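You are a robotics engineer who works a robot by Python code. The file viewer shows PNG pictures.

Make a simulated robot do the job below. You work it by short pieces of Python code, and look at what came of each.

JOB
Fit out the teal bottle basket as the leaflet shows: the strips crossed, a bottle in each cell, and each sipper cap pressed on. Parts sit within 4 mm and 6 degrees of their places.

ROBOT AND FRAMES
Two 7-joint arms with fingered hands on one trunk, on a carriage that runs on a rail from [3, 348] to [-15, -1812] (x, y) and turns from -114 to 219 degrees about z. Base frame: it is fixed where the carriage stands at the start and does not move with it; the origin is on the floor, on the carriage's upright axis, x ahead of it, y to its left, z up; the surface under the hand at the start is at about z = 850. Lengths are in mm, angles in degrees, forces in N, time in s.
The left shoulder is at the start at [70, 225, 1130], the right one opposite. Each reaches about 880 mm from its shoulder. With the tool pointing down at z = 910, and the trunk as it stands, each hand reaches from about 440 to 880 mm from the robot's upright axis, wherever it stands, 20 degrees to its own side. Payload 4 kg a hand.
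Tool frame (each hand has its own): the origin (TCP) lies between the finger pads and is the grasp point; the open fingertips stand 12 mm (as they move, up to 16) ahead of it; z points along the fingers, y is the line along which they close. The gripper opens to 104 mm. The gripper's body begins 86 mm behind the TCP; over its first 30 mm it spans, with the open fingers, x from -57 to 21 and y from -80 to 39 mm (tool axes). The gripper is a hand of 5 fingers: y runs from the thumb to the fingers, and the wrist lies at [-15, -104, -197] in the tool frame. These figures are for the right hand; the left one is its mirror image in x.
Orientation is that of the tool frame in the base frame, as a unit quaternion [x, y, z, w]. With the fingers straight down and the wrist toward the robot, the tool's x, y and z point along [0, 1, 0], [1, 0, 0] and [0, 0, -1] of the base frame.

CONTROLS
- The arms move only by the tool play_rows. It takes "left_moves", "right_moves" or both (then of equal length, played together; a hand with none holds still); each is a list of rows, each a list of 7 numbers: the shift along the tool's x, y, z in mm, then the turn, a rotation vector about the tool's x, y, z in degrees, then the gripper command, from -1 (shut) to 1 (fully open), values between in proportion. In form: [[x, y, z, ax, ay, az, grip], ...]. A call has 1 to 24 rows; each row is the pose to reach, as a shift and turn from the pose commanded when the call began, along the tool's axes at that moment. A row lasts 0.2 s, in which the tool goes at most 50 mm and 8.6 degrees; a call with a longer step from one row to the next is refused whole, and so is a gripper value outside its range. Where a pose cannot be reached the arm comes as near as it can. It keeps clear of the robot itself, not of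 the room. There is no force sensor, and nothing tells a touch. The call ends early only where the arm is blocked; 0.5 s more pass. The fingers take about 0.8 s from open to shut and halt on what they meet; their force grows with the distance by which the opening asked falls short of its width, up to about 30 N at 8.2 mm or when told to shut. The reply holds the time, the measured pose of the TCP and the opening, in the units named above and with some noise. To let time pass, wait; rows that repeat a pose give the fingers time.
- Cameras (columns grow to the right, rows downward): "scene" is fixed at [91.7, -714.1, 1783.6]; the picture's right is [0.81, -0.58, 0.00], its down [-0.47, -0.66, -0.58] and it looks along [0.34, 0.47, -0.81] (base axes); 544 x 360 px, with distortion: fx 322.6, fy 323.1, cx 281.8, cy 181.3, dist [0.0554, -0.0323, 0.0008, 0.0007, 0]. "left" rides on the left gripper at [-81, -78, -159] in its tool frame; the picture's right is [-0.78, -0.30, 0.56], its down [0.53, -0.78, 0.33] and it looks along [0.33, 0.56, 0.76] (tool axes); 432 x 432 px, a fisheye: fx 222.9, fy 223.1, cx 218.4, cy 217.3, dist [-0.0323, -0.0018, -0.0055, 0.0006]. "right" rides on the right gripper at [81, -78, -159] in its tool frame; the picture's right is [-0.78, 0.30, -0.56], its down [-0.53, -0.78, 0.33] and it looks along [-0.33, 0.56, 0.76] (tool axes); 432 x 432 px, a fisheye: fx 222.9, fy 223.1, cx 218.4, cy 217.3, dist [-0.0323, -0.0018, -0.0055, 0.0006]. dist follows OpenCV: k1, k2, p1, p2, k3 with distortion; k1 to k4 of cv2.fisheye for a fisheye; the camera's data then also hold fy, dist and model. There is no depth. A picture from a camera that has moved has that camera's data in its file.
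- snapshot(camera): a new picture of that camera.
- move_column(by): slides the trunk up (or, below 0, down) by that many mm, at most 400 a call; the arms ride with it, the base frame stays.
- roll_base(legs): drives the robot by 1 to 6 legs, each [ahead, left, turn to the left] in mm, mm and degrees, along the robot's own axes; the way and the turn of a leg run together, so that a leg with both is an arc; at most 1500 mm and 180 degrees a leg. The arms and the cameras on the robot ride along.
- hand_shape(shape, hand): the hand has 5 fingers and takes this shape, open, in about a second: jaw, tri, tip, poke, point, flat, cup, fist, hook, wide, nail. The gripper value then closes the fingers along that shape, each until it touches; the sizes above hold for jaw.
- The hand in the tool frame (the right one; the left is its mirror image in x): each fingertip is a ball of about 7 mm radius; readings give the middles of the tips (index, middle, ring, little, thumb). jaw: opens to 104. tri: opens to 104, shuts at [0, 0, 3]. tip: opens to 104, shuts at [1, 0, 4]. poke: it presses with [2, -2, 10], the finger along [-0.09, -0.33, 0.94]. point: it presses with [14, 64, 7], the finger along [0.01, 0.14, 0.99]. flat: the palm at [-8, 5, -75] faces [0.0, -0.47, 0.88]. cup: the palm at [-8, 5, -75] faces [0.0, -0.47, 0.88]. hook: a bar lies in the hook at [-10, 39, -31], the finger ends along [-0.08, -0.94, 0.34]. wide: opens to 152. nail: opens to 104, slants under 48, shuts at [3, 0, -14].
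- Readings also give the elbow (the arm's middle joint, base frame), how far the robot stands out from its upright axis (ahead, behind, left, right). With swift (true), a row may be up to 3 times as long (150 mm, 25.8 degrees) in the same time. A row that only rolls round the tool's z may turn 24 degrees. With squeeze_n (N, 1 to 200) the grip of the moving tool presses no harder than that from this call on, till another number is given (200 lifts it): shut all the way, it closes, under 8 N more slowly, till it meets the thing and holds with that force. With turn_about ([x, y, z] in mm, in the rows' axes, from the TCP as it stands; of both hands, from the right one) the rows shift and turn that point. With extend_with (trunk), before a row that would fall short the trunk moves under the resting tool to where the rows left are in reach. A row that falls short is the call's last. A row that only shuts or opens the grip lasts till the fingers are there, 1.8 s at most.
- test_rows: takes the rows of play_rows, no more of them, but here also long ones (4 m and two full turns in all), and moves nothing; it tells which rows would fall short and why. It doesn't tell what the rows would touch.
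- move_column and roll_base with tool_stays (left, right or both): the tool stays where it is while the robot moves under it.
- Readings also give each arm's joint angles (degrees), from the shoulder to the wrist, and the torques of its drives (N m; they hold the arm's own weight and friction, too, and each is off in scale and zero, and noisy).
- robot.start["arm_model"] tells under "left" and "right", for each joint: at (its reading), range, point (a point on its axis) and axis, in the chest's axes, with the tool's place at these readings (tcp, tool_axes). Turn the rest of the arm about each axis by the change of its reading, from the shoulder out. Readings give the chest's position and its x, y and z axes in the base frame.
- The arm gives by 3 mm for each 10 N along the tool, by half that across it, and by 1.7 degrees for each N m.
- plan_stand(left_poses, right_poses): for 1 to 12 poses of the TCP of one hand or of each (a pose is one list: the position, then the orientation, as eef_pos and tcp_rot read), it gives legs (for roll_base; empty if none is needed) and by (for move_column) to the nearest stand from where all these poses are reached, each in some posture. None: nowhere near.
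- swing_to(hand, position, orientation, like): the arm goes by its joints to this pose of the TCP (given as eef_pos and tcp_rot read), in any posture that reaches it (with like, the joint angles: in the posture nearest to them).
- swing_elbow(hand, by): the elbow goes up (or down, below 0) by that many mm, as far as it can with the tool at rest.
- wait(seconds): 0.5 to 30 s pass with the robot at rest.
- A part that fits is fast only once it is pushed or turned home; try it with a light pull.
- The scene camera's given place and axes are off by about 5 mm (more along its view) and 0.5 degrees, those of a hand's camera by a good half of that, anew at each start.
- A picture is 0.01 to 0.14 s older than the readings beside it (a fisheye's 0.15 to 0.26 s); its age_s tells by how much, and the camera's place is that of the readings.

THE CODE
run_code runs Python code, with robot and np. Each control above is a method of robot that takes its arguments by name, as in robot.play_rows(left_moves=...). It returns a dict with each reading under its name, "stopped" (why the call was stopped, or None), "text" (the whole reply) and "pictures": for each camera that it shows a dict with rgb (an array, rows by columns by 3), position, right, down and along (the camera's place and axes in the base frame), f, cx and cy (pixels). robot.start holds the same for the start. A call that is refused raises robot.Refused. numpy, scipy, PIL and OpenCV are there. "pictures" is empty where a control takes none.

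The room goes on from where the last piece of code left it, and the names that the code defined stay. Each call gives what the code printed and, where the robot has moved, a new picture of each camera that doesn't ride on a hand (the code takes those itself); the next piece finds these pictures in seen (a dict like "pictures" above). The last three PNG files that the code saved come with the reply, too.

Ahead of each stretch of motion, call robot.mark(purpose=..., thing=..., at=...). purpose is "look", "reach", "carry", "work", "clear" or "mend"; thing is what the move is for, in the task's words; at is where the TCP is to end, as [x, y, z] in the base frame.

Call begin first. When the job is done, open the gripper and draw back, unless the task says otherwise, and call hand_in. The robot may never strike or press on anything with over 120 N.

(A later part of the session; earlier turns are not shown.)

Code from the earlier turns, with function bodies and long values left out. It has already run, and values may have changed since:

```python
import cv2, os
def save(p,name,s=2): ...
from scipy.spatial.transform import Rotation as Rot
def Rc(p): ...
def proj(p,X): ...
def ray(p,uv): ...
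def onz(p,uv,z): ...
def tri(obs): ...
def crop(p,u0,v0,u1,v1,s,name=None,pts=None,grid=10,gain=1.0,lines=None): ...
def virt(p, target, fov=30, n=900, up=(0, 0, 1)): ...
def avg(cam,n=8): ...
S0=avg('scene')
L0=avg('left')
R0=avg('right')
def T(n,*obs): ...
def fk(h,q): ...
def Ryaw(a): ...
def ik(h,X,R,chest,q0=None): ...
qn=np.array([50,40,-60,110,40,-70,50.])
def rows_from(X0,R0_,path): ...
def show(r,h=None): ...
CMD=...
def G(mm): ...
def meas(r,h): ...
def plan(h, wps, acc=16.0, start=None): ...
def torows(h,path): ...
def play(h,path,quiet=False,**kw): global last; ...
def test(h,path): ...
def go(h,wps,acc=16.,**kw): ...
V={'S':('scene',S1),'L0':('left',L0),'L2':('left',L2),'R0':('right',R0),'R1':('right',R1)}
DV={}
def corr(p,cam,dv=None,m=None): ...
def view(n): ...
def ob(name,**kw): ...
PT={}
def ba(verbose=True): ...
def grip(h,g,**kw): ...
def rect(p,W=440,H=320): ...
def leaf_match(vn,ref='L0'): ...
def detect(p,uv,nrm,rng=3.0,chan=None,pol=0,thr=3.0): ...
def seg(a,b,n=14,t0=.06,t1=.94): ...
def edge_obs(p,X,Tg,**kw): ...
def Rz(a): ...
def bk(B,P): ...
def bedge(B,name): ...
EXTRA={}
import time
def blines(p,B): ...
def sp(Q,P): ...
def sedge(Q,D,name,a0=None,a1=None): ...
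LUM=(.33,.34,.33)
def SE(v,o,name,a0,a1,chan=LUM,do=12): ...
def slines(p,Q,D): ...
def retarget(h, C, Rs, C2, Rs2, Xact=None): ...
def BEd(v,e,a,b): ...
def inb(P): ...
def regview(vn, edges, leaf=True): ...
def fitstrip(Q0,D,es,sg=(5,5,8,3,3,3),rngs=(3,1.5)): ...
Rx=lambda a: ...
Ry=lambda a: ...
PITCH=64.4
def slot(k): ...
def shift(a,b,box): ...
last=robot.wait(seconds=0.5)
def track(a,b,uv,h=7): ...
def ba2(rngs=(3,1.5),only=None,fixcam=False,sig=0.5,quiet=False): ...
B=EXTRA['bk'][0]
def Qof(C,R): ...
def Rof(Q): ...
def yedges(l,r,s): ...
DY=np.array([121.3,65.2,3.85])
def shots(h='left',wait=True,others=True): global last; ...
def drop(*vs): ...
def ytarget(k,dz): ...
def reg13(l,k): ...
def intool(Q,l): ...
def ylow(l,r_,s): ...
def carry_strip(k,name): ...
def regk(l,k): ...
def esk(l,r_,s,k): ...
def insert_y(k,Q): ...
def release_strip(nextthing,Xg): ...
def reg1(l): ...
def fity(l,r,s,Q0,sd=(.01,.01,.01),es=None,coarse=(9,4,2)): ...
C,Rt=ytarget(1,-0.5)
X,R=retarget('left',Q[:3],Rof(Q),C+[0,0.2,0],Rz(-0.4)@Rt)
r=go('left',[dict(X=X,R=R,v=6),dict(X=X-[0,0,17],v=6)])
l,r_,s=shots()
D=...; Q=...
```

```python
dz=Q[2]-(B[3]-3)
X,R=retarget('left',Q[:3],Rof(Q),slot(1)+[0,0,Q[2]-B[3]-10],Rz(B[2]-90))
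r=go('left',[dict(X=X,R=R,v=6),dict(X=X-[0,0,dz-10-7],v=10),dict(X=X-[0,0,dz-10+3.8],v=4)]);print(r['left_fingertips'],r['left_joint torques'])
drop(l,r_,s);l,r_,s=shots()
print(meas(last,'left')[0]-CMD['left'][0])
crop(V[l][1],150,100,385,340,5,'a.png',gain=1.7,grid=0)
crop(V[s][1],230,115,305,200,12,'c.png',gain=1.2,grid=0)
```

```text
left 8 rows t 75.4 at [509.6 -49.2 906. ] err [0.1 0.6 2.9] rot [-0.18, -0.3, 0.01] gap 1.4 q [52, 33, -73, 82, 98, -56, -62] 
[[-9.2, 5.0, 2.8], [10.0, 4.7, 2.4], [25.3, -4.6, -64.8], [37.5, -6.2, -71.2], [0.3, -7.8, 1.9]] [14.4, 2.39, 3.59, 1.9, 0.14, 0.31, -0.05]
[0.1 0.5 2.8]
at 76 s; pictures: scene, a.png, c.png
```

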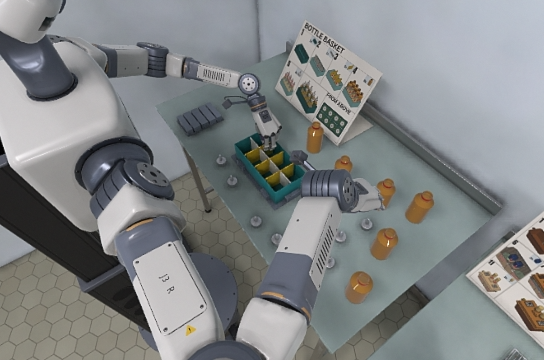

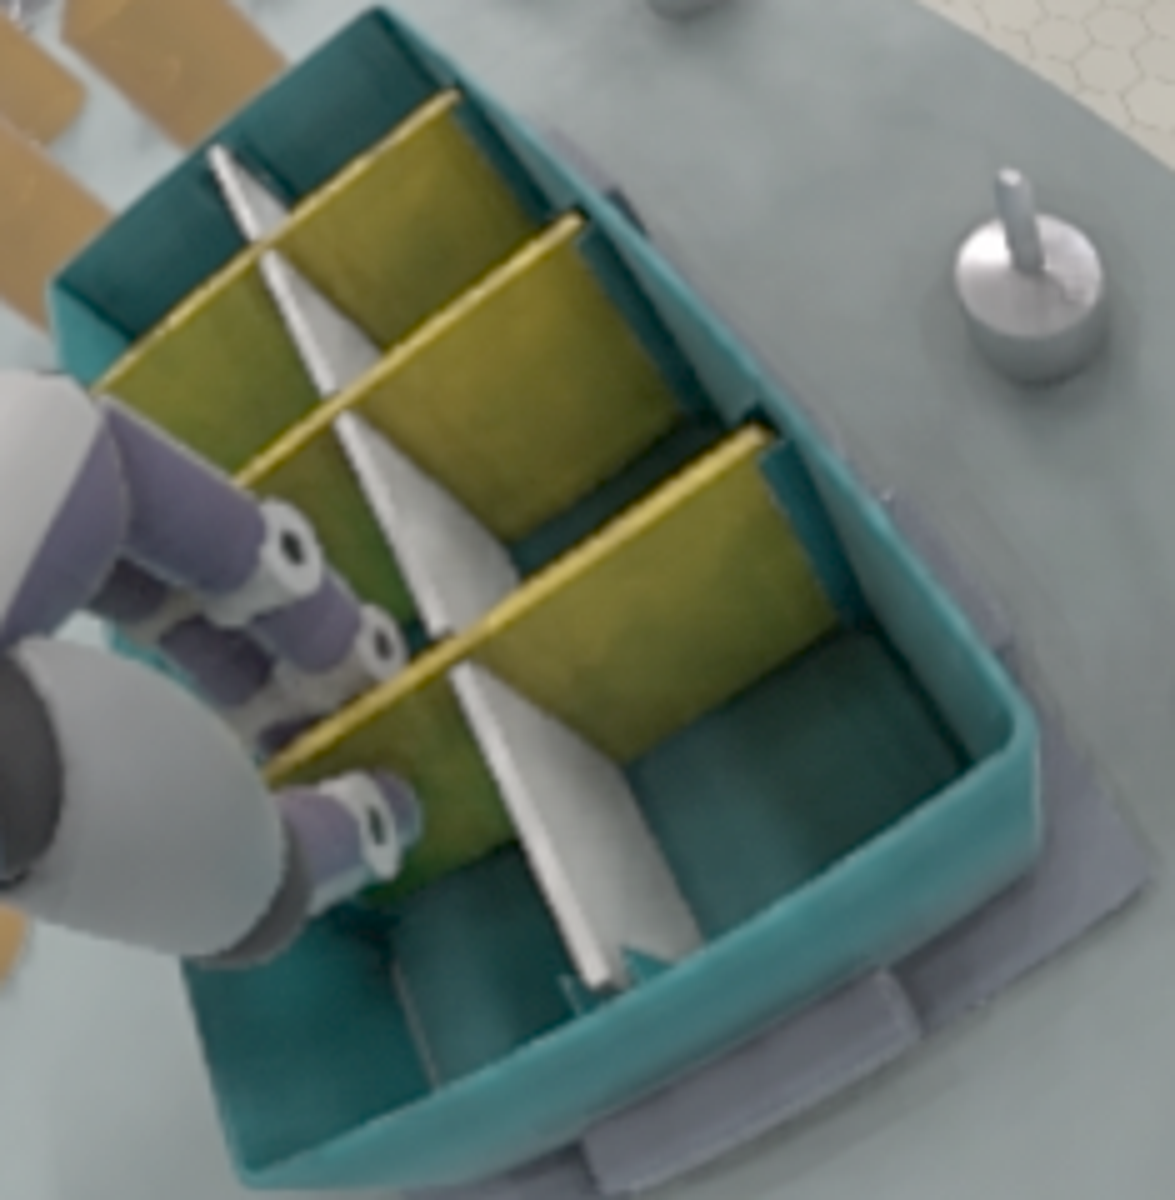

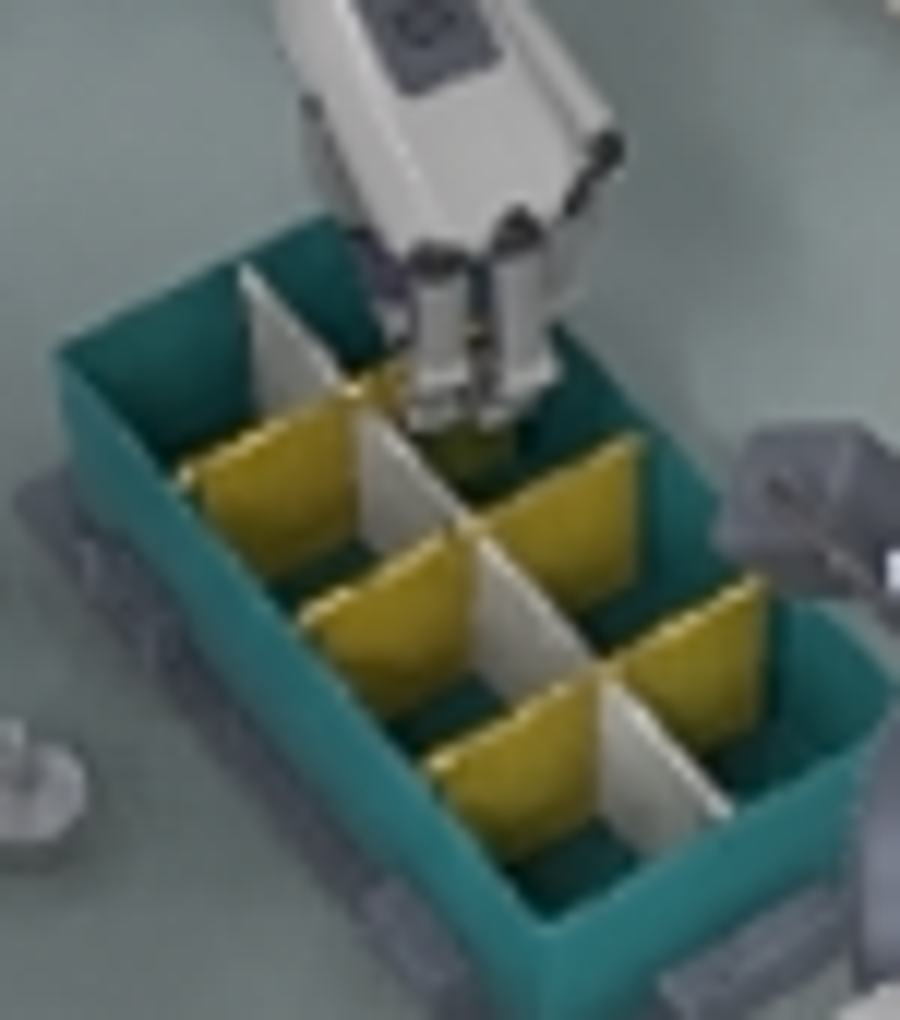

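```python
drop(l,r_,s)
CELL={(i,j):bk(B,[(i*32.1,(j-1.5)*PITCH,0)])[0] for i in(-1,1) for j in range(4)}
def campose(h,X,R):
    p0=L0 if h=='left' else R0;X0,R0_=meas(robot.start,h);q=dict(p0);M=R@R0_.T
    q['position']=X+M@(p0['position']-X0)
    for k in['right','down','along']: q[k]=M@p0[k]
    return q
hm=np.zeros((432,432),np.uint8);cv2.fillPoly(hm,[np.array([(0,245),(60,240),(110,190),(150,168),(175,172),(212,190),(238,228),(242,280),(205,305),(150,290),(125,340),(90,410),(0,432)])],1)
tg=np.array([CELL[c]+[0,0,z] for c in CELL for z in(0,55,110)]+[CELL[c]+[0,0,150] for c in CELL])
box=np.array([(x,y,z) for x in(-24,58) for y,z in[(-25,12),(25,12),(45,-70),(-80,-100),(40,-120)]])
res=[];rng=np.random.default_rng(0)
for _ in range(40000):
    X=np.array([rng.uniform(400,680),rng.uniform(90,260),rng.uniform(900,1080)]);a=rng.uniform(-100,-30);t=rng.uniform(-5,35)
    R=Ryaw(a)@Rx(-t);Pb=X+box@R.T
    if Pb[:,1].min()<105 or Pb[:,2].min()<900 or Pb[:,0].max()>720: continue
    q=campose('left',X,R)
    if q['position'][1]<150: continue
    uv=proj(q,tg)
    if (np.hypot(uv[:,0]-218,uv[:,1]-217).max()>200) or hm[uv[:,1].astype(int),uv[:,0].astype(int)].any(): continue
    res.append((np.linalg.norm(tg-q['position'],axis=1).mean(),X,a,t,q['position']))
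res.sort(key=lambda r:r[0])
for d,X,a,t,c in res[:10]:
    qq,e,m,el=ik('left',X,Ryaw(a)@Rx(-t),np.array([-1,-111,1330.]),np.array(last['left_joint angles']))
    print(round(d),X,round(a),round(t),c,qq.round(0),round(e,1),round(m))
```

```text
354 [502.5 144.2 945. ] -67 12 [ 385.1  213.8 1084.1] [ 20.  53. -29.  95.  96. -57. -59.] 0.0 49
355 [496.9 145.9 978.7] -52 21 [ 352.8  199.4 1098.5] [  6.  58. -19. 106.  95. -40. -48.] 0.0 38
356 [546.4 141.8 993.2] -54 35 [ 389.1  218.6 1078.8] [  8.  45. -10.  94. 107. -48. -68.] 0.0 50
356 [545.7 142.3 988.9] -54 35 [ 388.7  219.4 1074.8] [  8.  46. -12.  93. 109. -47. -69.] 0.0 51
356 [553.2 143.1 991. ] -65 15 [ 429.6  214.2 1123.8] [ 29.  50. -30.  89.  97. -60. -56.] 0.0 55
356 [497.9 142.6 974.8] -56 20 [ 359.8  204.2 1097.7] [ 13.  62. -29. 103. 102. -40. -53.] 0.0 41
356 [493.9 144.4 993.7] -55 15 [ 360.2  194.2 1126.4] [ 16.  63. -29. 107.  93. -43. -41.] 0.0 37
357 [501.9 146.9 947.9] -65 14 [ 379.1  216.4 1082.3] [ 16.  53. -25.  96.  96. -56. -59.] 0.0 48
358 [472.6 142.6 977.7] -47 25 [ 319.4  189.3 1088.6] [ -6.  59. -12. 112.  93. -32. -46.] 0.0 32
359 [ 506.7  144.2 1016.3] -54 14 [ 373.5  191.2 1150.5] [ 17.  59. -23. 107.  89. -51. -37.] 0.0 37
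at 76 s; pictures: none, as the robot has not moved
```

```python
Xo=np.array([540,147,975.]);Ro=Ryaw(-62)@Rx(-17)
q=campose('left',Xo,Ro);uv=proj(q,tg);print(q['position'],np.hypot(uv[:,0]-218,uv[:,1]-217).max(),hm[uv[:,1].astype(int),uv[:,0].astype(int)].sum())
X,R,_=CMD['left']
robot.mark(purpose='clear',thing='third cross strip',at=Xo.tolist())
play('left',[(X,R,G(16))])
path=plan('left',[dict(X=X+[0,0,30],v=20),dict(X=X+[0,8,72],v=35,b=30),dict(X=Xo,R=Ro,v=40)],acc=12)
print(test('left',path));play('left',path)
l,r_,s=shots()
LO=l
save(V[l][1],'a.png',3)
```

```text
[ 411.2  216.7 1103.5] 200.71242276856552 0
left 1 rows t 77.3 at [508.8 -48.8 902.8] err [-0.7  1.  -0.3] rot [-0.06, -0.19, -0.11] gap 15.5 q [52, 33, -73, 81, 98, -56, -62] 
every row is in reach
left 10 rows t 79.8 at [540.5 150.2 977.2] err [0.5 3.2 2.2] rot [0.04, -0.01, 0.1] gap 15.1 q [40, 62, -56, 91, 116, -42, -64]
at 80 s; pictures: scene, a.png
```

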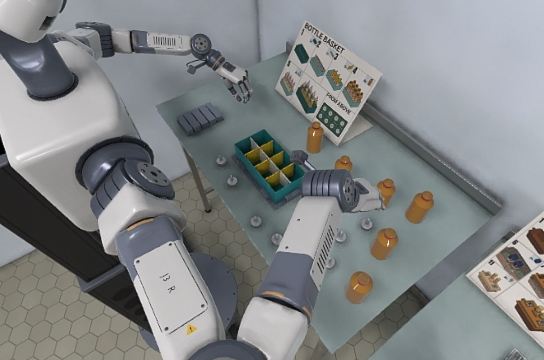

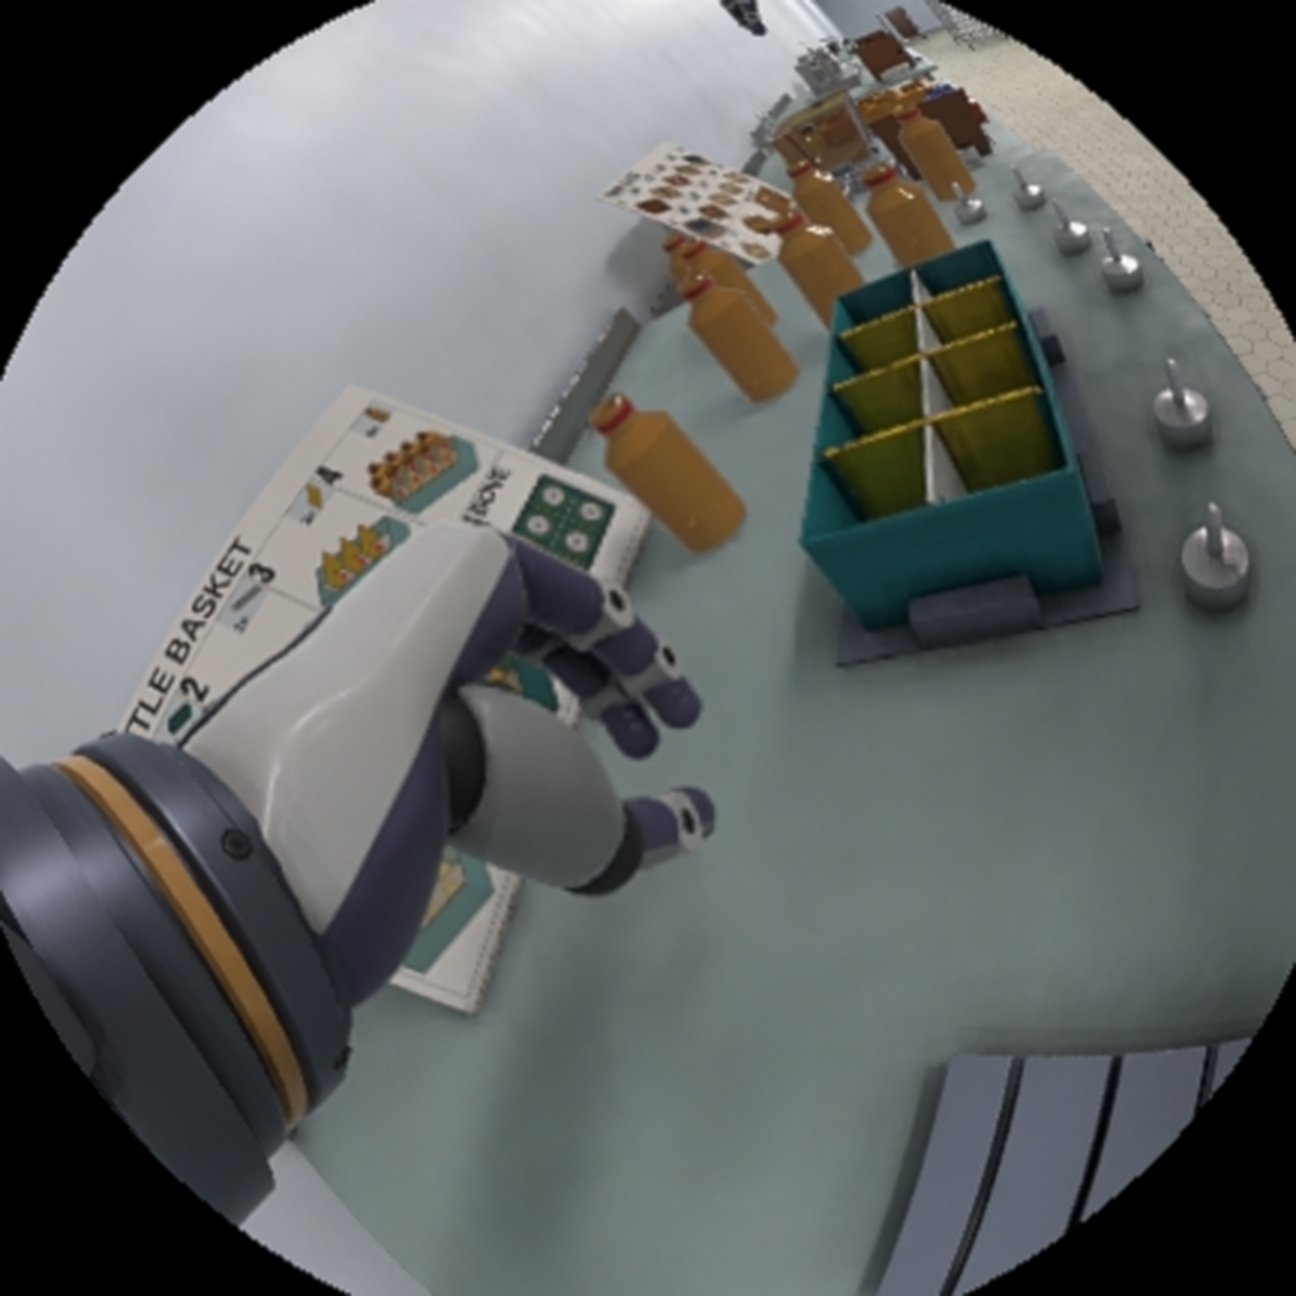

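```python
def frame(p,C,A):
    d=p['position']-C;u=d-(d@A)*A;dist=np.linalg.norm(u);u=u/dist;return u,np.cross(A,u),dist
def arc(p,C,A,h,r,a0,a1,n=None):
    # angle 0 faces the camera
    u,w,_=frame(p,C,A);t=np.radians(np.linspace(a0,a1,n or max(3,int(abs(a1-a0)/14))))[:,None]
    return C+h*A+r*(np.cos(t)*u+np.sin(t)*w),-np.sin(t)*u+np.cos(t)*w
def side(p,C,A,h0,h1,r,sg,n=7):
    u,w,dist=frame(p,C,A);a=np.arccos(min(r/dist,.99))*sg;o=r*(np.cos(a)*u+np.sin(a)*w)
    return seg(C+h0*A+o,C+h1*A+o,n=n,t0=0,t1=1)
UP=np.array([0,0,1.])
BD=np.array([26.,92,14.5,109,115,123])  # body radius, body height, neck radius, ring low, ring high, height
def bdraw(p,C,A,D=None):
    D=BD if D is None else D
    return [proj(p,arc(p,C,A,h,r,-180,180,40)[0]) for h,r in[(0,D[0]),(D[1],D[0]),(D[3],D[2]),(D[4],D[2]),(D[5],D[2])]]+[proj(p,side(p,C,A,0,D[1],D[0],s)[0]) for s in(-1,1)]
OR=(1,0,-1);RED=(.6,-1,.4)
def bfeat(kind,C,A,D,p):
    if kind=='sL': return side(p,C,A,25,D[1]-6,D[0],1)
    if kind=='sR': return side(p,C,A,25,D[1]-6,D[0],-1)
    if kind=='bot': return arc(p,C,A,0,D[0],-55,55)
    if kind=='sh': return arc(p,C,A,D[1],D[0],-55,55)
    if kind=='r0': return arc(p,C,A,D[3],D[2],-50,50,5)
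    if kind=='r1': return arc(p,C,A,D[4],D[2],-50,50,5)
    if kind=='top': return arc(p,C,A,D[5],D[2],115,245,7)
def bkw(kind):
    if kind in('r0','r1'): return dict(chan=(-.2,1,0),pol=0,thr=2.5)
    if kind=='sh': return dict(chan=LUM,thr=1.2)
    return dict(chan=OR,thr=3)
V['S0']=('scene',S0)
bp={'b%d'%i:PT['b%d'%i][:2] for i in(1,2,3,4,5,8)}
bp['b6']=tri([(view('S0'),(427,194.3)),(view('R1'),(230.5,160))])[0][:2]
bp['b7']=tri([(view('S0'),(389.6,231.6)),(view('R1'),(213.7,227))])[0][:2]
BN=['b%d'%i for i in range(1,9)];print(bp)
for v,nm,box,sc in[('L13','a.png',(100,60,280,380),4),('L6','b.png',(160,10,432,215),5),('R1','c.png',(40,60,260,340),5)]:
    p=view(v);crop(p,*box,sc,nm,lines=sum([bdraw(p,np.r_[bp[b],851],UP) for b in BN],[]),grid=0)
```

```text
{'b1': array([ 678.3, -115.6]), 'b2': array([ 654.2, -292.8]), 'b3': array([ 565.9, -341.3]), 'b4': array([ 476.2, -357.7]), 'b5': array([ 698.4, -439.8]), 'b8': array([ 426.2, -608.3]), 'b6': array([ 754.2, -538.7]), 'b7': array([ 572.6, -559.3])}
at 80 s; pictures: a.png, b.png, c.png
```

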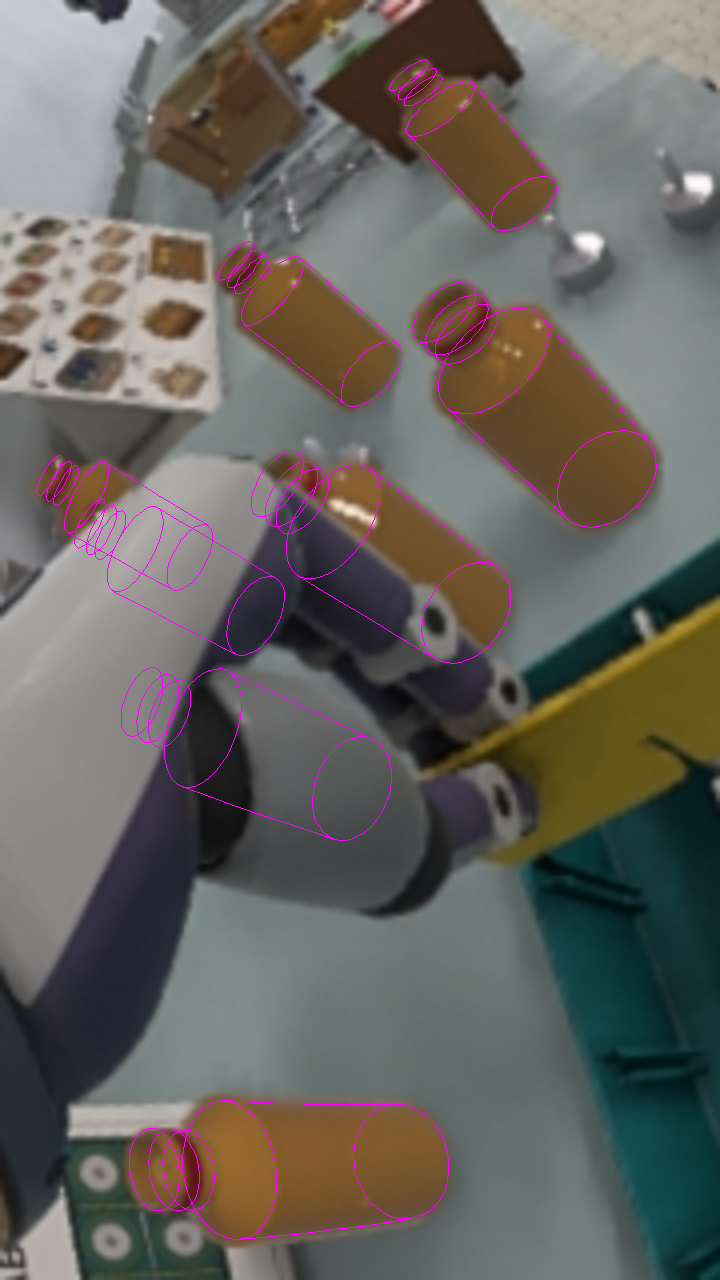

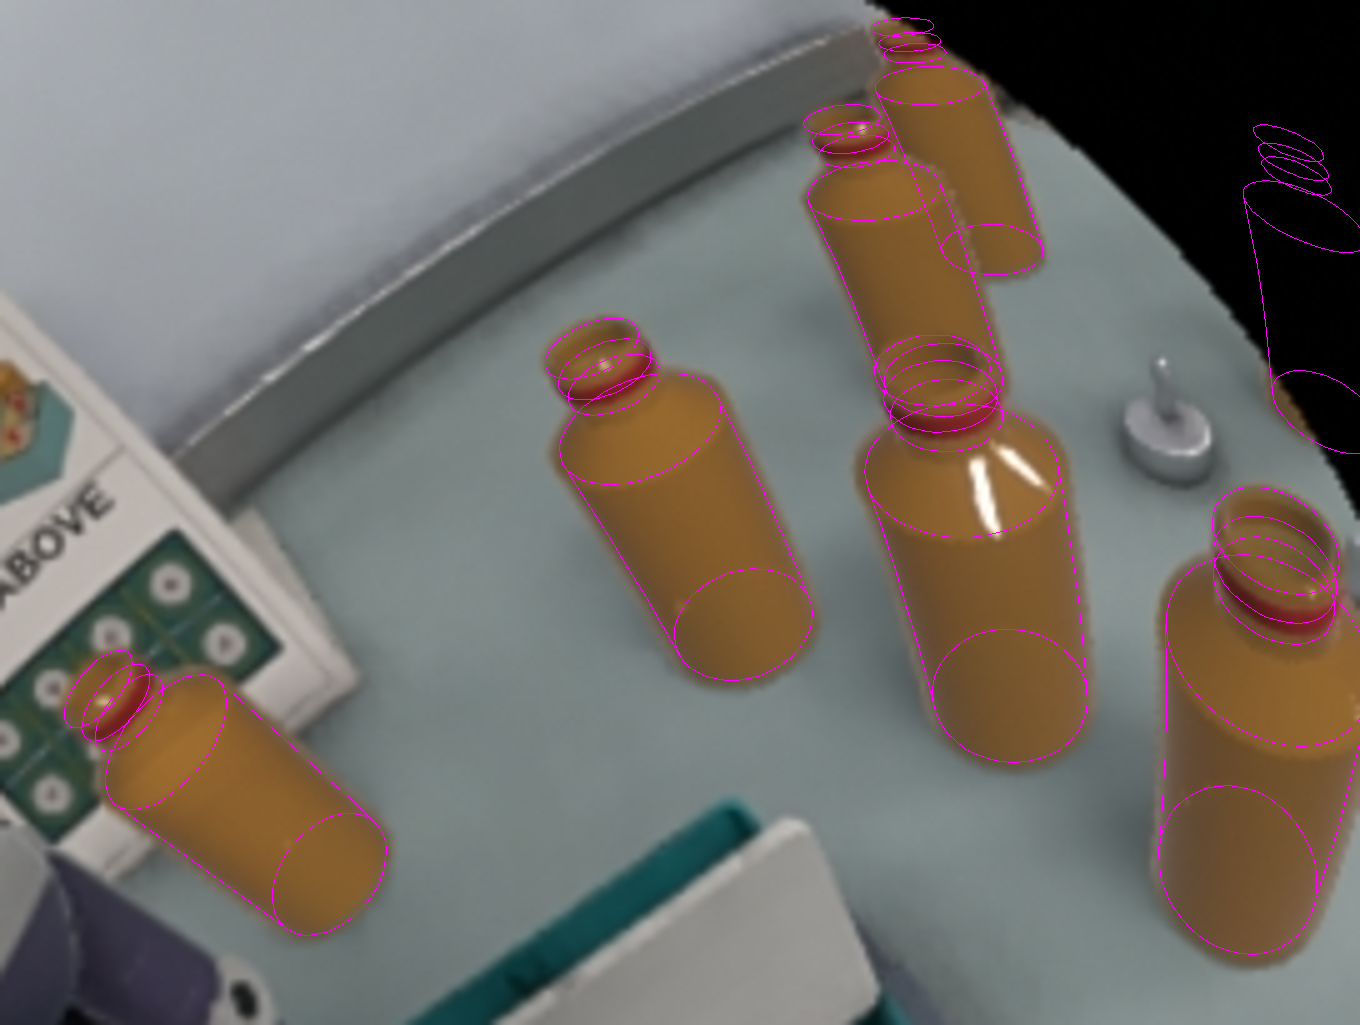

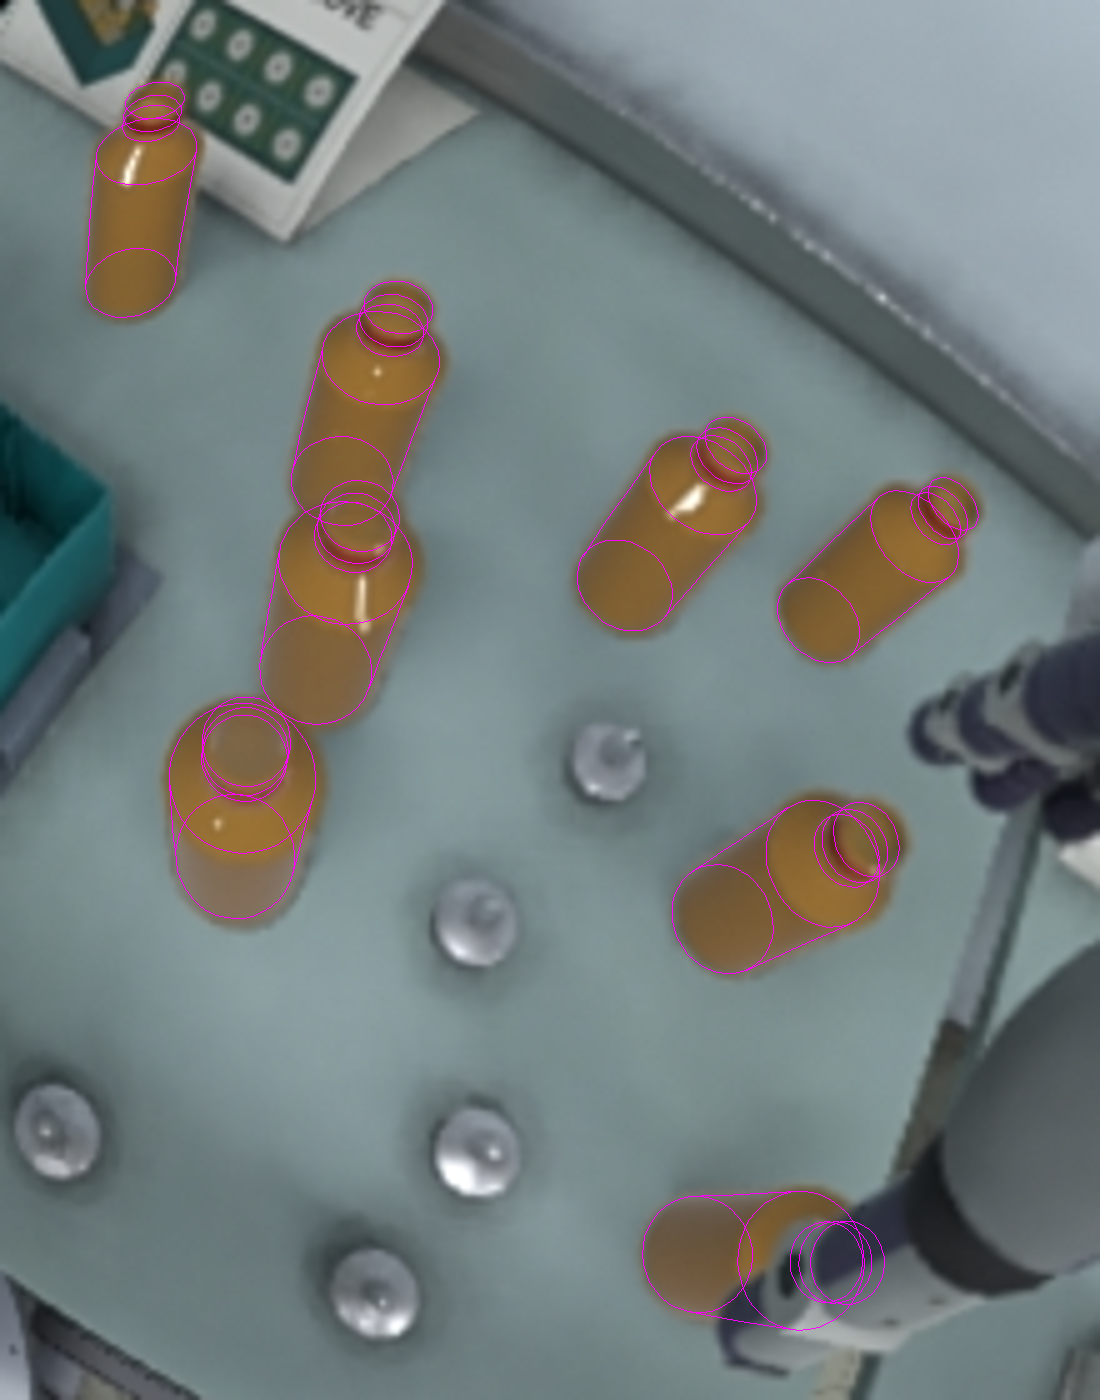

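```python
for v in list(V):
    if v not in('S','S0','L0','L2','L3','L5','L6','L13','R0','R1',LO): drop(v)
ALLF=['sL','sR','bot','sh','r0','r1','top']
vis={'L13':{'b1':['sL','sR','bot','sh','r0','r1'],'b4':ALLF,'b7':['sL','sR','bot'],'b8':['sR','bot'],'b3':['bot']},
     'L6':{'b1':['sL','sR','bot','sh','r0','r1'],'b2':ALLF,'b3':['sL','sR','bot','sh','r0','r1'],'b4':['sL','sR','bot','sh','r0','r1','top'],'b5':['sh','r0','top']},
     'R0':{'b1':['sL','sR','bot'],'b2':ALLF,'b3':['sL','sR','bot'],'b4':['sL','sR','bot'],'b5':['sL','sR','bot','top'],'b7':['bot']},
     'R1':{'b1':['sL','sR','bot'],'b2':['sL','sR','top'],'b3':['sL','sR'],'b4':['sL','sR','bot'],'b5':['sL','sR','bot','top'],'b6':['sL','sR','bot','top'],'b7':['sL','sR','bot'],'b8':['bot']},
     'S0':{b:['sL','sR','bot'] for b in['b4','b5','b6','b7','b8']},'S':{'b1':['sL','sR','bot']},
     LO:{'b1':['sL','sR','bot','sh','r0','r1'],'b2':['bot','sL','sR']}}
BD=np.array([27.5,93,14.8,113,118,124])
Z=np.r_[851,BD,np.concatenate([bp[b] for b in BN])];es=[]
for v in vis:
    for b in vis[v]:
        i=BN.index(b)
        for k in vis[v][b]: es.append((v,(lambda Z,p,k=k,i=i:bfeat(k,np.r_[Z[7+2*i:9+2*i],Z[0]],UP,Z[1:7],p)),bkw(k)))
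EXTRA['bt']=[Z,Z.copy(),np.r_[4,[3]*6,[10]*16],es]
print(leaf_match(LO))
EXTRA['bk'][3]+=[BEd(LO,*e) for e in [('top_F',.03,.7),('top_R',.55,.95),('v_FL',.08,.8),('in_L',.08,.4),('in_L',.6,.95)]]
t0=time.time();ba2(only=['bk','bt'],rngs=(2.5,1.5));print(time.time()-t0)
print({v:DV[v].round(1).tolist() for v in V if v in DV})
B=EXTRA['bk'][0];Z=EXTRA['bt'][0];ZT=Z[0];BD=Z[1:7];bp={b:Z[7+2*i:9+2*i] for i,b in enumerate(BN)}
p=view('L6');crop(p,260,60,432,215,8,'a.png',lines=sum([bdraw(p,np.r_[bp[b],ZT],UP) for b in BN],[]),grid=0)
p=view(LO);crop(p,185,50,425,230,6,'b.png',gain=1.3,lines=bdraw(p,np.r_[bp['b1'],ZT],UP)+blines(p,B),grid=20)
```

```text
0
scene [1.57, -4.82, -1.75, -0.12, 0.22, 0.28] [2.26, 2.39, 2.06, 0.12, 0.11, 0.1]
left [0.14, 3.69, -3.14, 0.05, 0.12, 0.2] [0.6, 0.53, 0.92, 0.08, 0.09, 0.09]
right [-1.98, -1.87, 0.92, 0.01, 0.04, 0.05] [0.74, 0.65, 1.19, 0.11, 0.12, 0.1]
bk [477.99, -111.0, -0.43, 925.1, 129.32, 257.78, 60.42, 1.84] sd [0.64, 0.54, 0.11, 1.05, 0.35, 0.52, 2.95, 0.19]
     L0:17/0.4/0.2 L0:18/0.4/0.1 L0:8/-0.6/0.1 L0:3/0.2/0.1 R0:18/0.1/0.2 R0:8/-0.4/0.1 R0:3/0.2/0.1 R0:3/0.1/0.1 R0:7/0.1/0.2 R0:7/0.1/0.2 R0:4/-0.2/0.1 R0:3/0.4/0.4 S:10/0.1/0.1 S:18/-0.1/0.1 S:14/0.2/0.1 L2:5/0.1/0.1 L2:14/0.4/0.2 L5:7/-0.1/0.2 L5:7/-0.0/0.2 L5:8/-0.1/0.1 L5:3/0.2/0.1 L5:3/0.2/0.2 L5:3/-0.1/0.1 L5:3/-0.3/0.1 L5:14/0.0/0.3 R1:11/0.2/0.2 R1:14/-0.6/0.1 R1:3/0.1/0.1 R1:7/-0.0/0.1 R1:7/0.0/0.1 L6:7/-0.1/0.2 L6:7/-0.2/0.1 L6:8/-0.4/0.1 L6:3/0.1/0.4 L6:3/0.1/0.2 L6:3/-0.1/0.1 L6:3/-0.1/0.1 L6:14/0.1/0.2 L13:13/0.1/0.2 L13:7/0.3/0.1 L13:12/0.0/0.1 L13:2/-0.2/0.1 L13:3/-0.1/0.1 L13:2/-0.0/0.0 L33:13/0.3/0.2 L33:7/0.4/0.2 L33:14/0.3/0.1 L33:5/0.2/0.1 L33:6/0.1/0.2
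bt [852.04, 27.6, 91.68, 14.06, 112.04, 118.74, 123.67, 678.71, -115.82, 653.9, -292.79, 566.12, -341.95, 475.39, -358.1, 697.96, -439.92, 756.64, -539.26, 575.08, -561.17, 425.63, -609.47] sd [1.17, 0.08, 0.31, 0.29, 0.41, 0.42, 0.46, 0.86, 0.63, 0.89, 0.69, 0.82, 0.7, 0.76, 0.71, 1.11, 0.9, 1.38, 1.12, 1.07, 1.07, 1.09, 1.17]
     L13:7/-0.2/0.1 L13:7/-0.1/0.2 L13:7/-0.1/0.1 L13:5/-0.1/0.1 L13:5/-0.1/0.1 L13:5/-0.1/0.1 L13:7/-0.1/0.1 L13:7/0.5/0.1 L13:7/0.0/0.1 L13:5/-0.1/0.1 L13:5/0.0/0.1 L13:4/-0.1/0.1 L13:7/-0.1/0.1 L13:7/-0.0/0.0 L13:7/-0.0/0.1 L13:7/0.0/0.1 L13:7/0.0/0.3 L13:7/0.1/0.1 L13:5/0.2/0.1 L6:7/0.2/0.2 L6:7/-0.1/0.1 L6:7/0.1/0.0 L6:5/0.1/0.1 L6:5/0.2/0.1 L6:4/0.2/0.2 L6:7/-0.2/0.1 L6:7/0.2/0.1 L6:7/-0.1/0.1 L6:5/0.0/0.1 L6:5/0.1/0.1 L6:5/-0.0/0.1 L6:7/-0.0/0.1 L6:7/-0.5/0.1 L6:7/0.4/0.1 L6:7/-0.1/0.1 L6:6/0.2/0.4 L6:5/-0.1/0.1 L6:5/-0.0/0.1 L6:2/-0.9/0.0 L6:7/0.4/0.2 L6:7/-0.3/0.1 L6:5/-0.1/0.1 L6:5/-0.0/0.2 L6:4/-0.1/0.2 L6:4/-0.4/0.1 L6:6/-0.0/0.2 L6:5/0.0/0.1 L6:7/0.3/0.4 R0:7/0.3/0.2 R0:7/-0.3/0.1 R0:7/0.0/0.1 R0:7/0.1/0.2 R0:7/-0.2/0.2 R0:7/0.2/0.4 R0:5/0.0/0.1 R0:5/-0.3/0.1 R0:5/0.2/0.1 R0:7/0.1/0.1 R0:7/-0.0/0.2 R0:7/-0.1/0.3 R0:7/0.1/0.3 R0:6/-0.3/0.5 R0:6/-0.1/0.5 R0:7/-0.3/0.1 R0:7/0.1/0.1 R0:7/-0.1/0.2 R0:7/0.0/0.1 R0:7/0.2/0.1 R0:7/0.1/0.0 R1:7/0.3/0.2 R1:7/-0.3/0.1 R1:7/0.0/0.1 R1:7/0.2/0.2 R1:7/-0.2/0.1 R1:7/0.1/0.1 R1:7/-0.0/0.3 R1:7/-0.1/0.2 R1:6/-0.1/0.7 R1:6/-0.2/0.5 R1:7/-0.4/0.2 R1:7/0.1/0.1 R1:7/-0.2/0.2 R1:7/0.1/0.1 R1:7/0.1/0.2 R1:7/0.2/0.1 R1:7/-0.1/0.1 R1:7/0.1/0.1 R1:7/0.1/0.2 R1:7/0.0/0.2 R1:7/-0.0/0.3 R1:7/0.0/0.1 R1:7/-0.1/0.1 S0:7/0.2/0.2 S0:7/-0.2/0.2 S0:7/0.0/0.0 S0:7/0.2/0.1 S0:7/-0.2/0.1 S0:7/-0.0/0.1 S0:7/0.1/0.1 S0:7/-0.1/0.1 S0:7/-0.1/0.1 S0:7/0.2/0.2 S0:7/-0.1/0.2 S0:7/-0.0/0.1 S0:7/0.3/0.5 S0:7/-0.1/0.3 S0:7/-0.1/0.1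 S:7/0.4/0.1 S:7/-0.2/0.1 S:7/0.1/0.1 L33:7/0.1/0.1 L33:7/-0.0/0.1 L33:7/0.1/0.1 L33:5/0.0/0.1 L33:5/0.1/0.1 L33:3/0.2/0.2 L33:7/-0.0/0.1 L33:4/0.3/0.6 L33:7/-0.0/0.1
78.93868732452393
{'L0': [0.9, -0.1, -0.1, -0.0, -0.0, -0.1], 'L2': [1.3, -0.5, -0.1, 0.1, -0.1, -0.0], 'R0': [0.2, 0.0, -0.3, -0.0, -0.1, -0.0], 'R1': [0.1, -0.2, 0.3, 0.0, 0.1, 0.0], 'L3': [1.1, 1.0, -0.4, -0.1, 0.0, -0.0], 'L5': [-3.5, 3.8, 0.8, -0.0, -0.0, 0.0], 'L6': [-1.6, -0.1, 0.1, -0.1, 0.1, 0.3], 'L13': [0.4, -0.3, 0.3, 0.0, 0.0, 0.1], 'L33': [-1.3, 0.8, -0.1, -0.0, 0.0, 0.0]}
at 80 s; pictures: a.png, b.png
```

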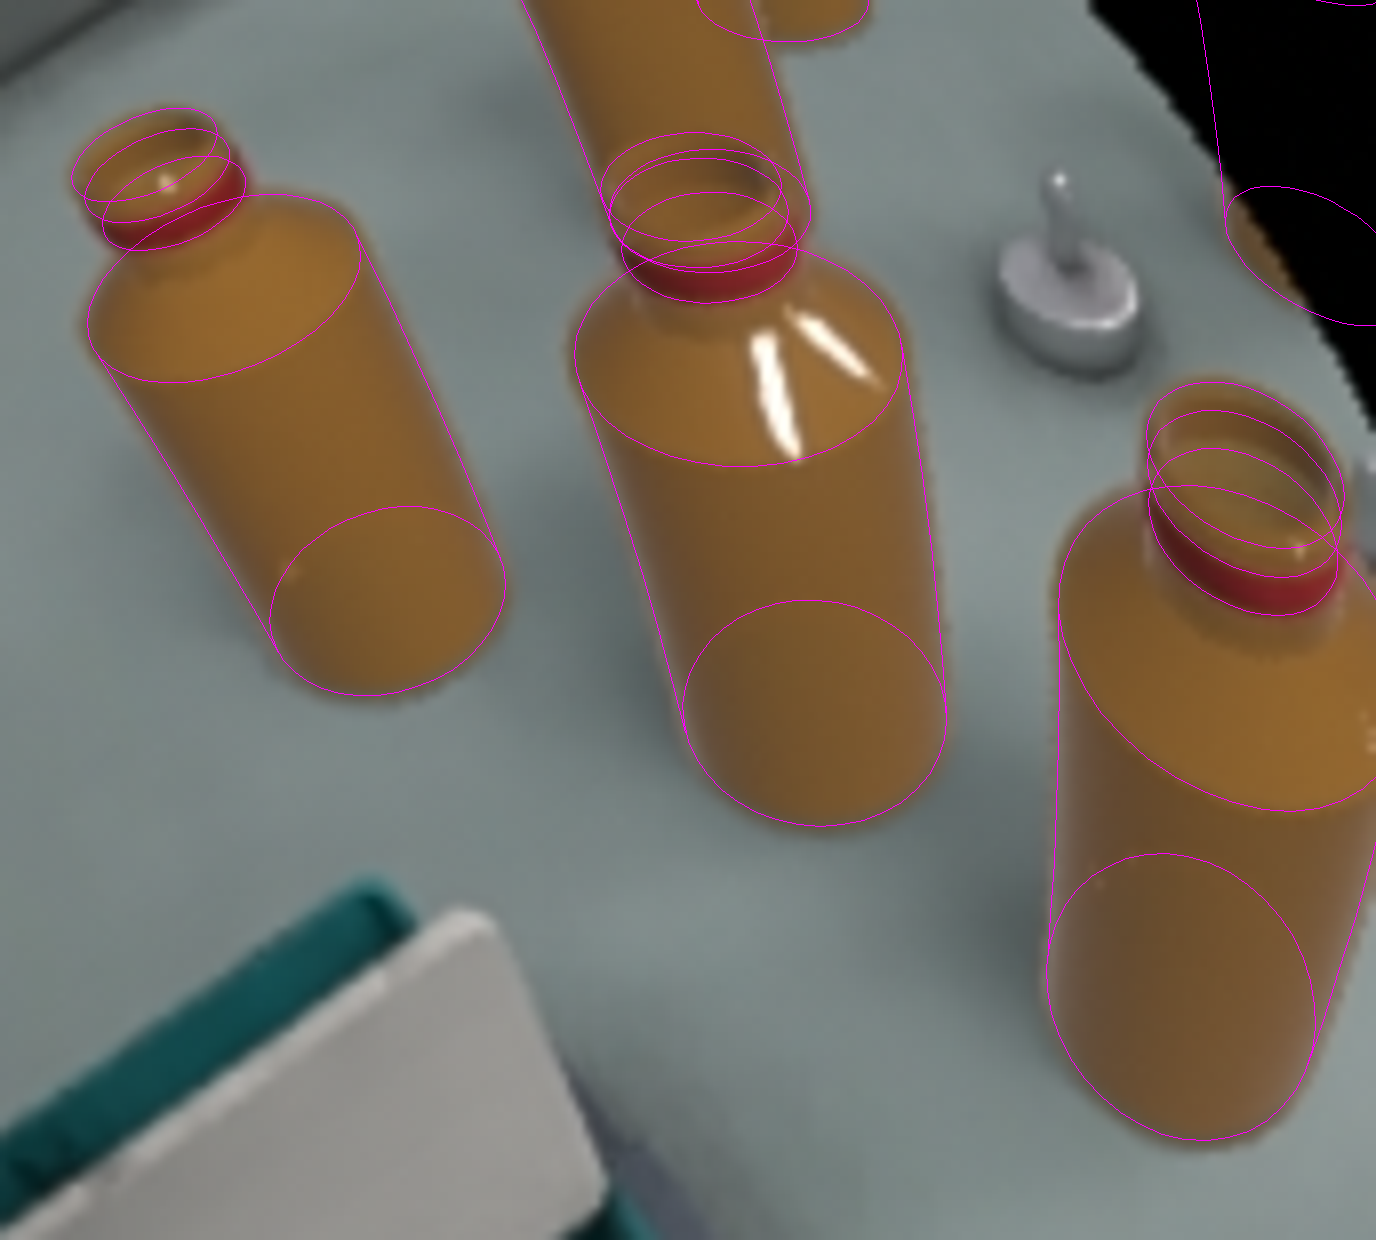

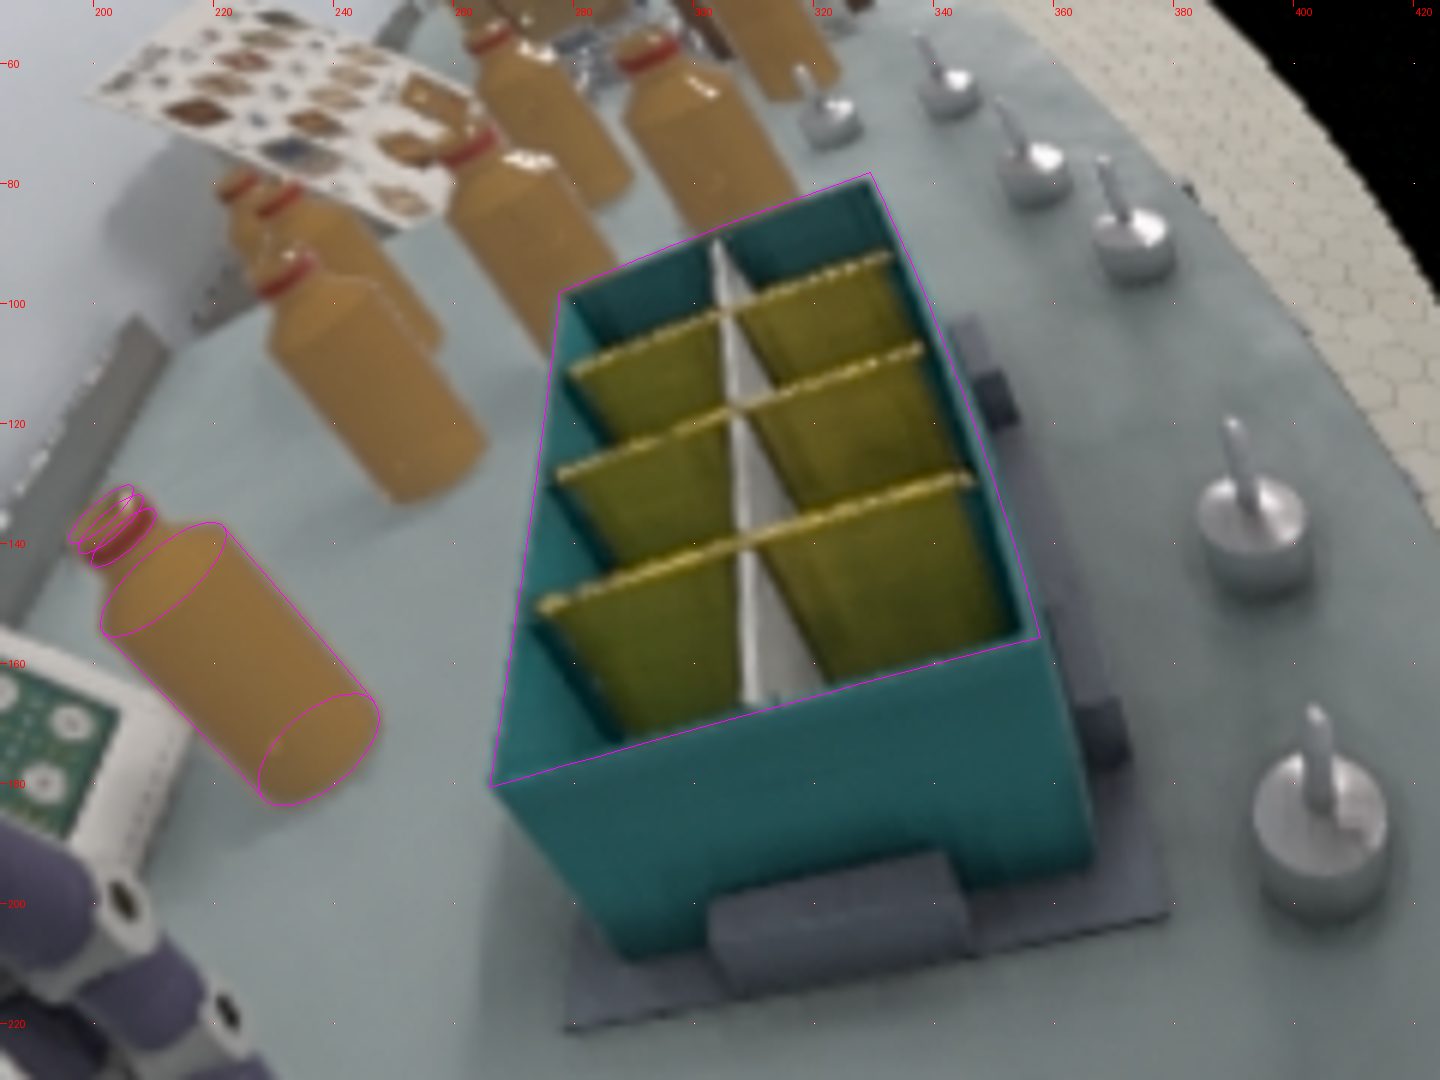

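```python
CELL={(i,j):bk(B,[(i*32.1,(j-1.5)*PITCH,0)])[0] for i in(-1,1) for j in range(4)}
ch=np.array([-1,-111,1330.]);q0=np.array(last['right_joint angles']);print(q0)
for X,a in [((475,-358,1050),35),((475,-358,1050),10)]:
  for qi in [qn,np.array([20,90,-45,115,50,-30,30.])]:
    q1=ik('right',np.array(X,float),Ryaw(a),ch,qi)[0]
    print(X,a,q1)
    for s_ in np.linspace(0,1,9):
        p_,R_,pts=fk('right',q0+(q1-q0)*s_); print('  ',p_+ch,R_[:,2].round(1).tolist(),'wrist',pts[5]+ch)
    break
for b,a in [('b4',35),('b3',30),('b2',25),('b1',35),('b5',5),('b7',5),('b8',5),('b6',-10)]:
    q,e,m,el=ik('right',np.r_[bp[b],969],Ryaw(a),ch,qn); print(b,a,q.round(0),round(e,1),round(m))
for c in CELL:
    for z in(975,1110):
        q,e,m,el=ik('right',np.r_[CELL[c][:2],z],Ryaw(42),ch,qn); print(c,z,q.round(0),round(e,1),round(m))
```

```text
[  34.7  100.   -38.2  129.3 -109.9   52.7 -137.3]
(475, -358, 1050) 35 [ 40.3  69.7 -48.8 122.7  65.1 -56.6  14. ]
   [ 436.7 -501.4 1139.7] [0.0, -0.0, -1.0] wrist [ 332.1 -516.6 1336.9]
   [ 444.  -392.1 1165.5] [-0.0, 0.6, -0.8] wrist [ 340.8 -511.1 1324.4]
   [ 466.8 -331.  1232.5] [0.1, 1.0, -0.2] wrist [ 349.5 -504.1 1312. ]
   [ 507.8 -329.3 1294.8] [0.4, 0.8, 0.4] wrist [ 358.2 -495.6 1299.9]
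   [ 555.8 -368.2 1312.3] [0.7, 0.4, 0.6] wrist [ 366.8 -485.5 1288.2]
   [ 590.1 -412.  1271.5] [1.0, -0.1, 0.3] wrist [ 375.2 -473.9 1277. ]
   [ 591.2 -429.1 1190.1] [0.9, -0.3, -0.3] wrist [ 383.2 -460.8 1266.4]
   [ 550.5 -407.6 1104.5] [0.5, -0.3, -0.8] wrist [ 390.9 -446.2 1256.5]
   [ 475. -358. 1050.] [-0.0, 0.0, -1.0] wrist [ 398.  -430.2 1247.3]
(475, -358, 1050) 10 [ 45.8  68.  -56.9 128.9  44.8 -67.6  50.8]
   [ 436.7 -501.4 1139.7] [0.0, -0.0, -1.0] wrist [ 332.1 -516.6 1336.9]
   [ 447.2 -387.4 1167.4] [0.0, 0.7, -0.7] wrist [ 338.6 -507.2 1322. ]
   [ 469.4 -324.5 1235.6] [0.2, 1.0, -0.1] wrist [ 345.1 -495.8 1308. ]
   [ 507.1 -321.8 1296.8] [0.4, 0.8, 0.4] wrist [ 351.4 -482.5 1294.9]
   [ 550.3 -357.5 1311.8] [0.8, 0.3, 0.6] wrist [ 357.4 -467.2 1283. ]
   [ 580.  -396.1 1270.8] [1.0, -0.2, 0.2] wrist [ 362.9 -450.3 1272.1]
   [ 579.3 -410.3 1193. ] [0.9, -0.4, -0.4] wrist [ 367.7 -431.8 1262.6]
   [ 542.3 -393.9 1110.5] [0.5, -0.3, -0.8] wrist [ 371.7 -412.  1254.3]
   [ 475. -358. 1050.] [-0.0, 0.0, -1.0] wrist [ 374.7 -390.9 1247.3]
b4 35 [ 32.  66. -52. 117.  56. -48.  13.] 0.0 27
b3 30 [ 45.  54. -58. 101.  56. -52.  13.] 0.0 43
b2 25 [ 54.  38. -62.  82.  53. -54.  15.] 0.0 61
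b1 35 [ 63.  15. -71.  66.  53. -53.  14.] 0.0 38
b5 5 [ 53.  42. -54.  69.  51. -53.  18.] 0.0 62
b7 5 [ 23.  60. -25.  88.  59. -53.   7.] 0.0 56
b8 5 [ 15.  98. -52. 107.  67. -17.  26.] 0.0 37
b6 -10 [ 62.  33. -49.  38.  50. -49.  11.] 0.0 36
(-1, 0) 975 [ 44.  48. -68. 123.  41. -61.  30.] 0.0 21
(-1, 0) 1110 [ 74.  52. -77. 131.  61. -66.  38.] 0.0 13
(-1, 1) 975 [ 49.  38. -75. 120.  36. -65.  38.] 0.0 24
(-1, 1) 1110 [ 80.  40. -83. 127.  57. -69.  48.] 0.0 17
(-1, 2) 975 [ 54.  27. -80. 115.  33. -68.  44.] 0.0 29
(-1, 2) 1110 [ 83.  28. -88. 122.  55. -70.  56.] 0.0 22
(-1, 3) 975 [ 57.  17. -84. 107.  32. -70.  49.] 0.0 37
(-1, 3) 1110 [ 86.  17. -90. 114.  54. -70.  61.] 0.0 30
(1, 0) 975 [ 49.  44. -67. 111.  48. -58.  22.] 0.0 33
(1, 0) 1110 [ 74.  48. -75. 118.  65. -64.  29.] 0.0 26
(1, 1) 975 [ 53.  35. -72. 108.  43. -61.  29.] 0.0 36
(1, 1) 1110 [ 78.  38. -80. 115.  61. -66.  37.] 0.0 29
(1, 2) 975 [ 56.  25. -76. 103.  39. -63.  35.] 0.0 41
(1, 2) 1110 [ 81.  27. -83. 110.  58. -67.  44.] 0.0 34
(1, 3) 975 [ 59.  15. -80.  96.  38. -64.  40.] 0.0 38
(1, 3) 1110 [ 83.  16. -86. 102.  57. -67.  48.] 0.0 39
at 80 s; pictures: none, as the robot has not moved
```

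```python
robot.mark(purpose='reach',thing='first bottle',at=[float(bp['b4'][0]),float(bp['b4'][1]),969])
r=robot.hand_shape(shape='tri',hand='right');print(r['right_fingertips'])
Xs=np.r_[bp['b4'],1055.];Rs_=Ryaw(35)
q1=ik('right',Xs,Rs_,ch,qn)[0]
try:
    r=robot.swing_to(hand='right',position=Xs.tolist(),orientation=Rot.from_matrix(Rs_).as_quat().tolist(),like=q1.tolist())
    show(r,'right');last=r;CMD['right']=[Xs,Rs_,1.0]
except robot.Refused as e: print('refused',e)
```

```text
[[8.1, 57.8, 3.2], [-9.7, 58.9, 3.8], [-24.8, -8.1, -53.7], [-37.9, -8.7, -56.7], [1.1, -59.3, 1.6]]
stopped None
clock 85.8
right_eef_pos [475.0, -358.0, 1055.8]
right_tcp_rot [0.46, 0.888, -0.002, 0.0]
right_finger_gap 102.3
right_shape tri
right_fingertips [[8.1, 57.8, 3.2], [-9.7, 58.9, 3.8], [-25.1, -6.7, -55.3], [-36.2, -8.1, -61.8], [-0.4, -60.0, 2.3]]
right_joint angles [42.3, 70.3, -50.5, 122.8, 65.8, -56.6, 14.2]
right_elbow [166.9, -652.9, 1245.6]
trunk travel left (down, up) [-826.0, 114.0]
robot x, y, heading [-3.8, -108.6, -0.2]
chest position [-1.0, -110.7, 1332.5]
at 86 s; pictures: scene
```

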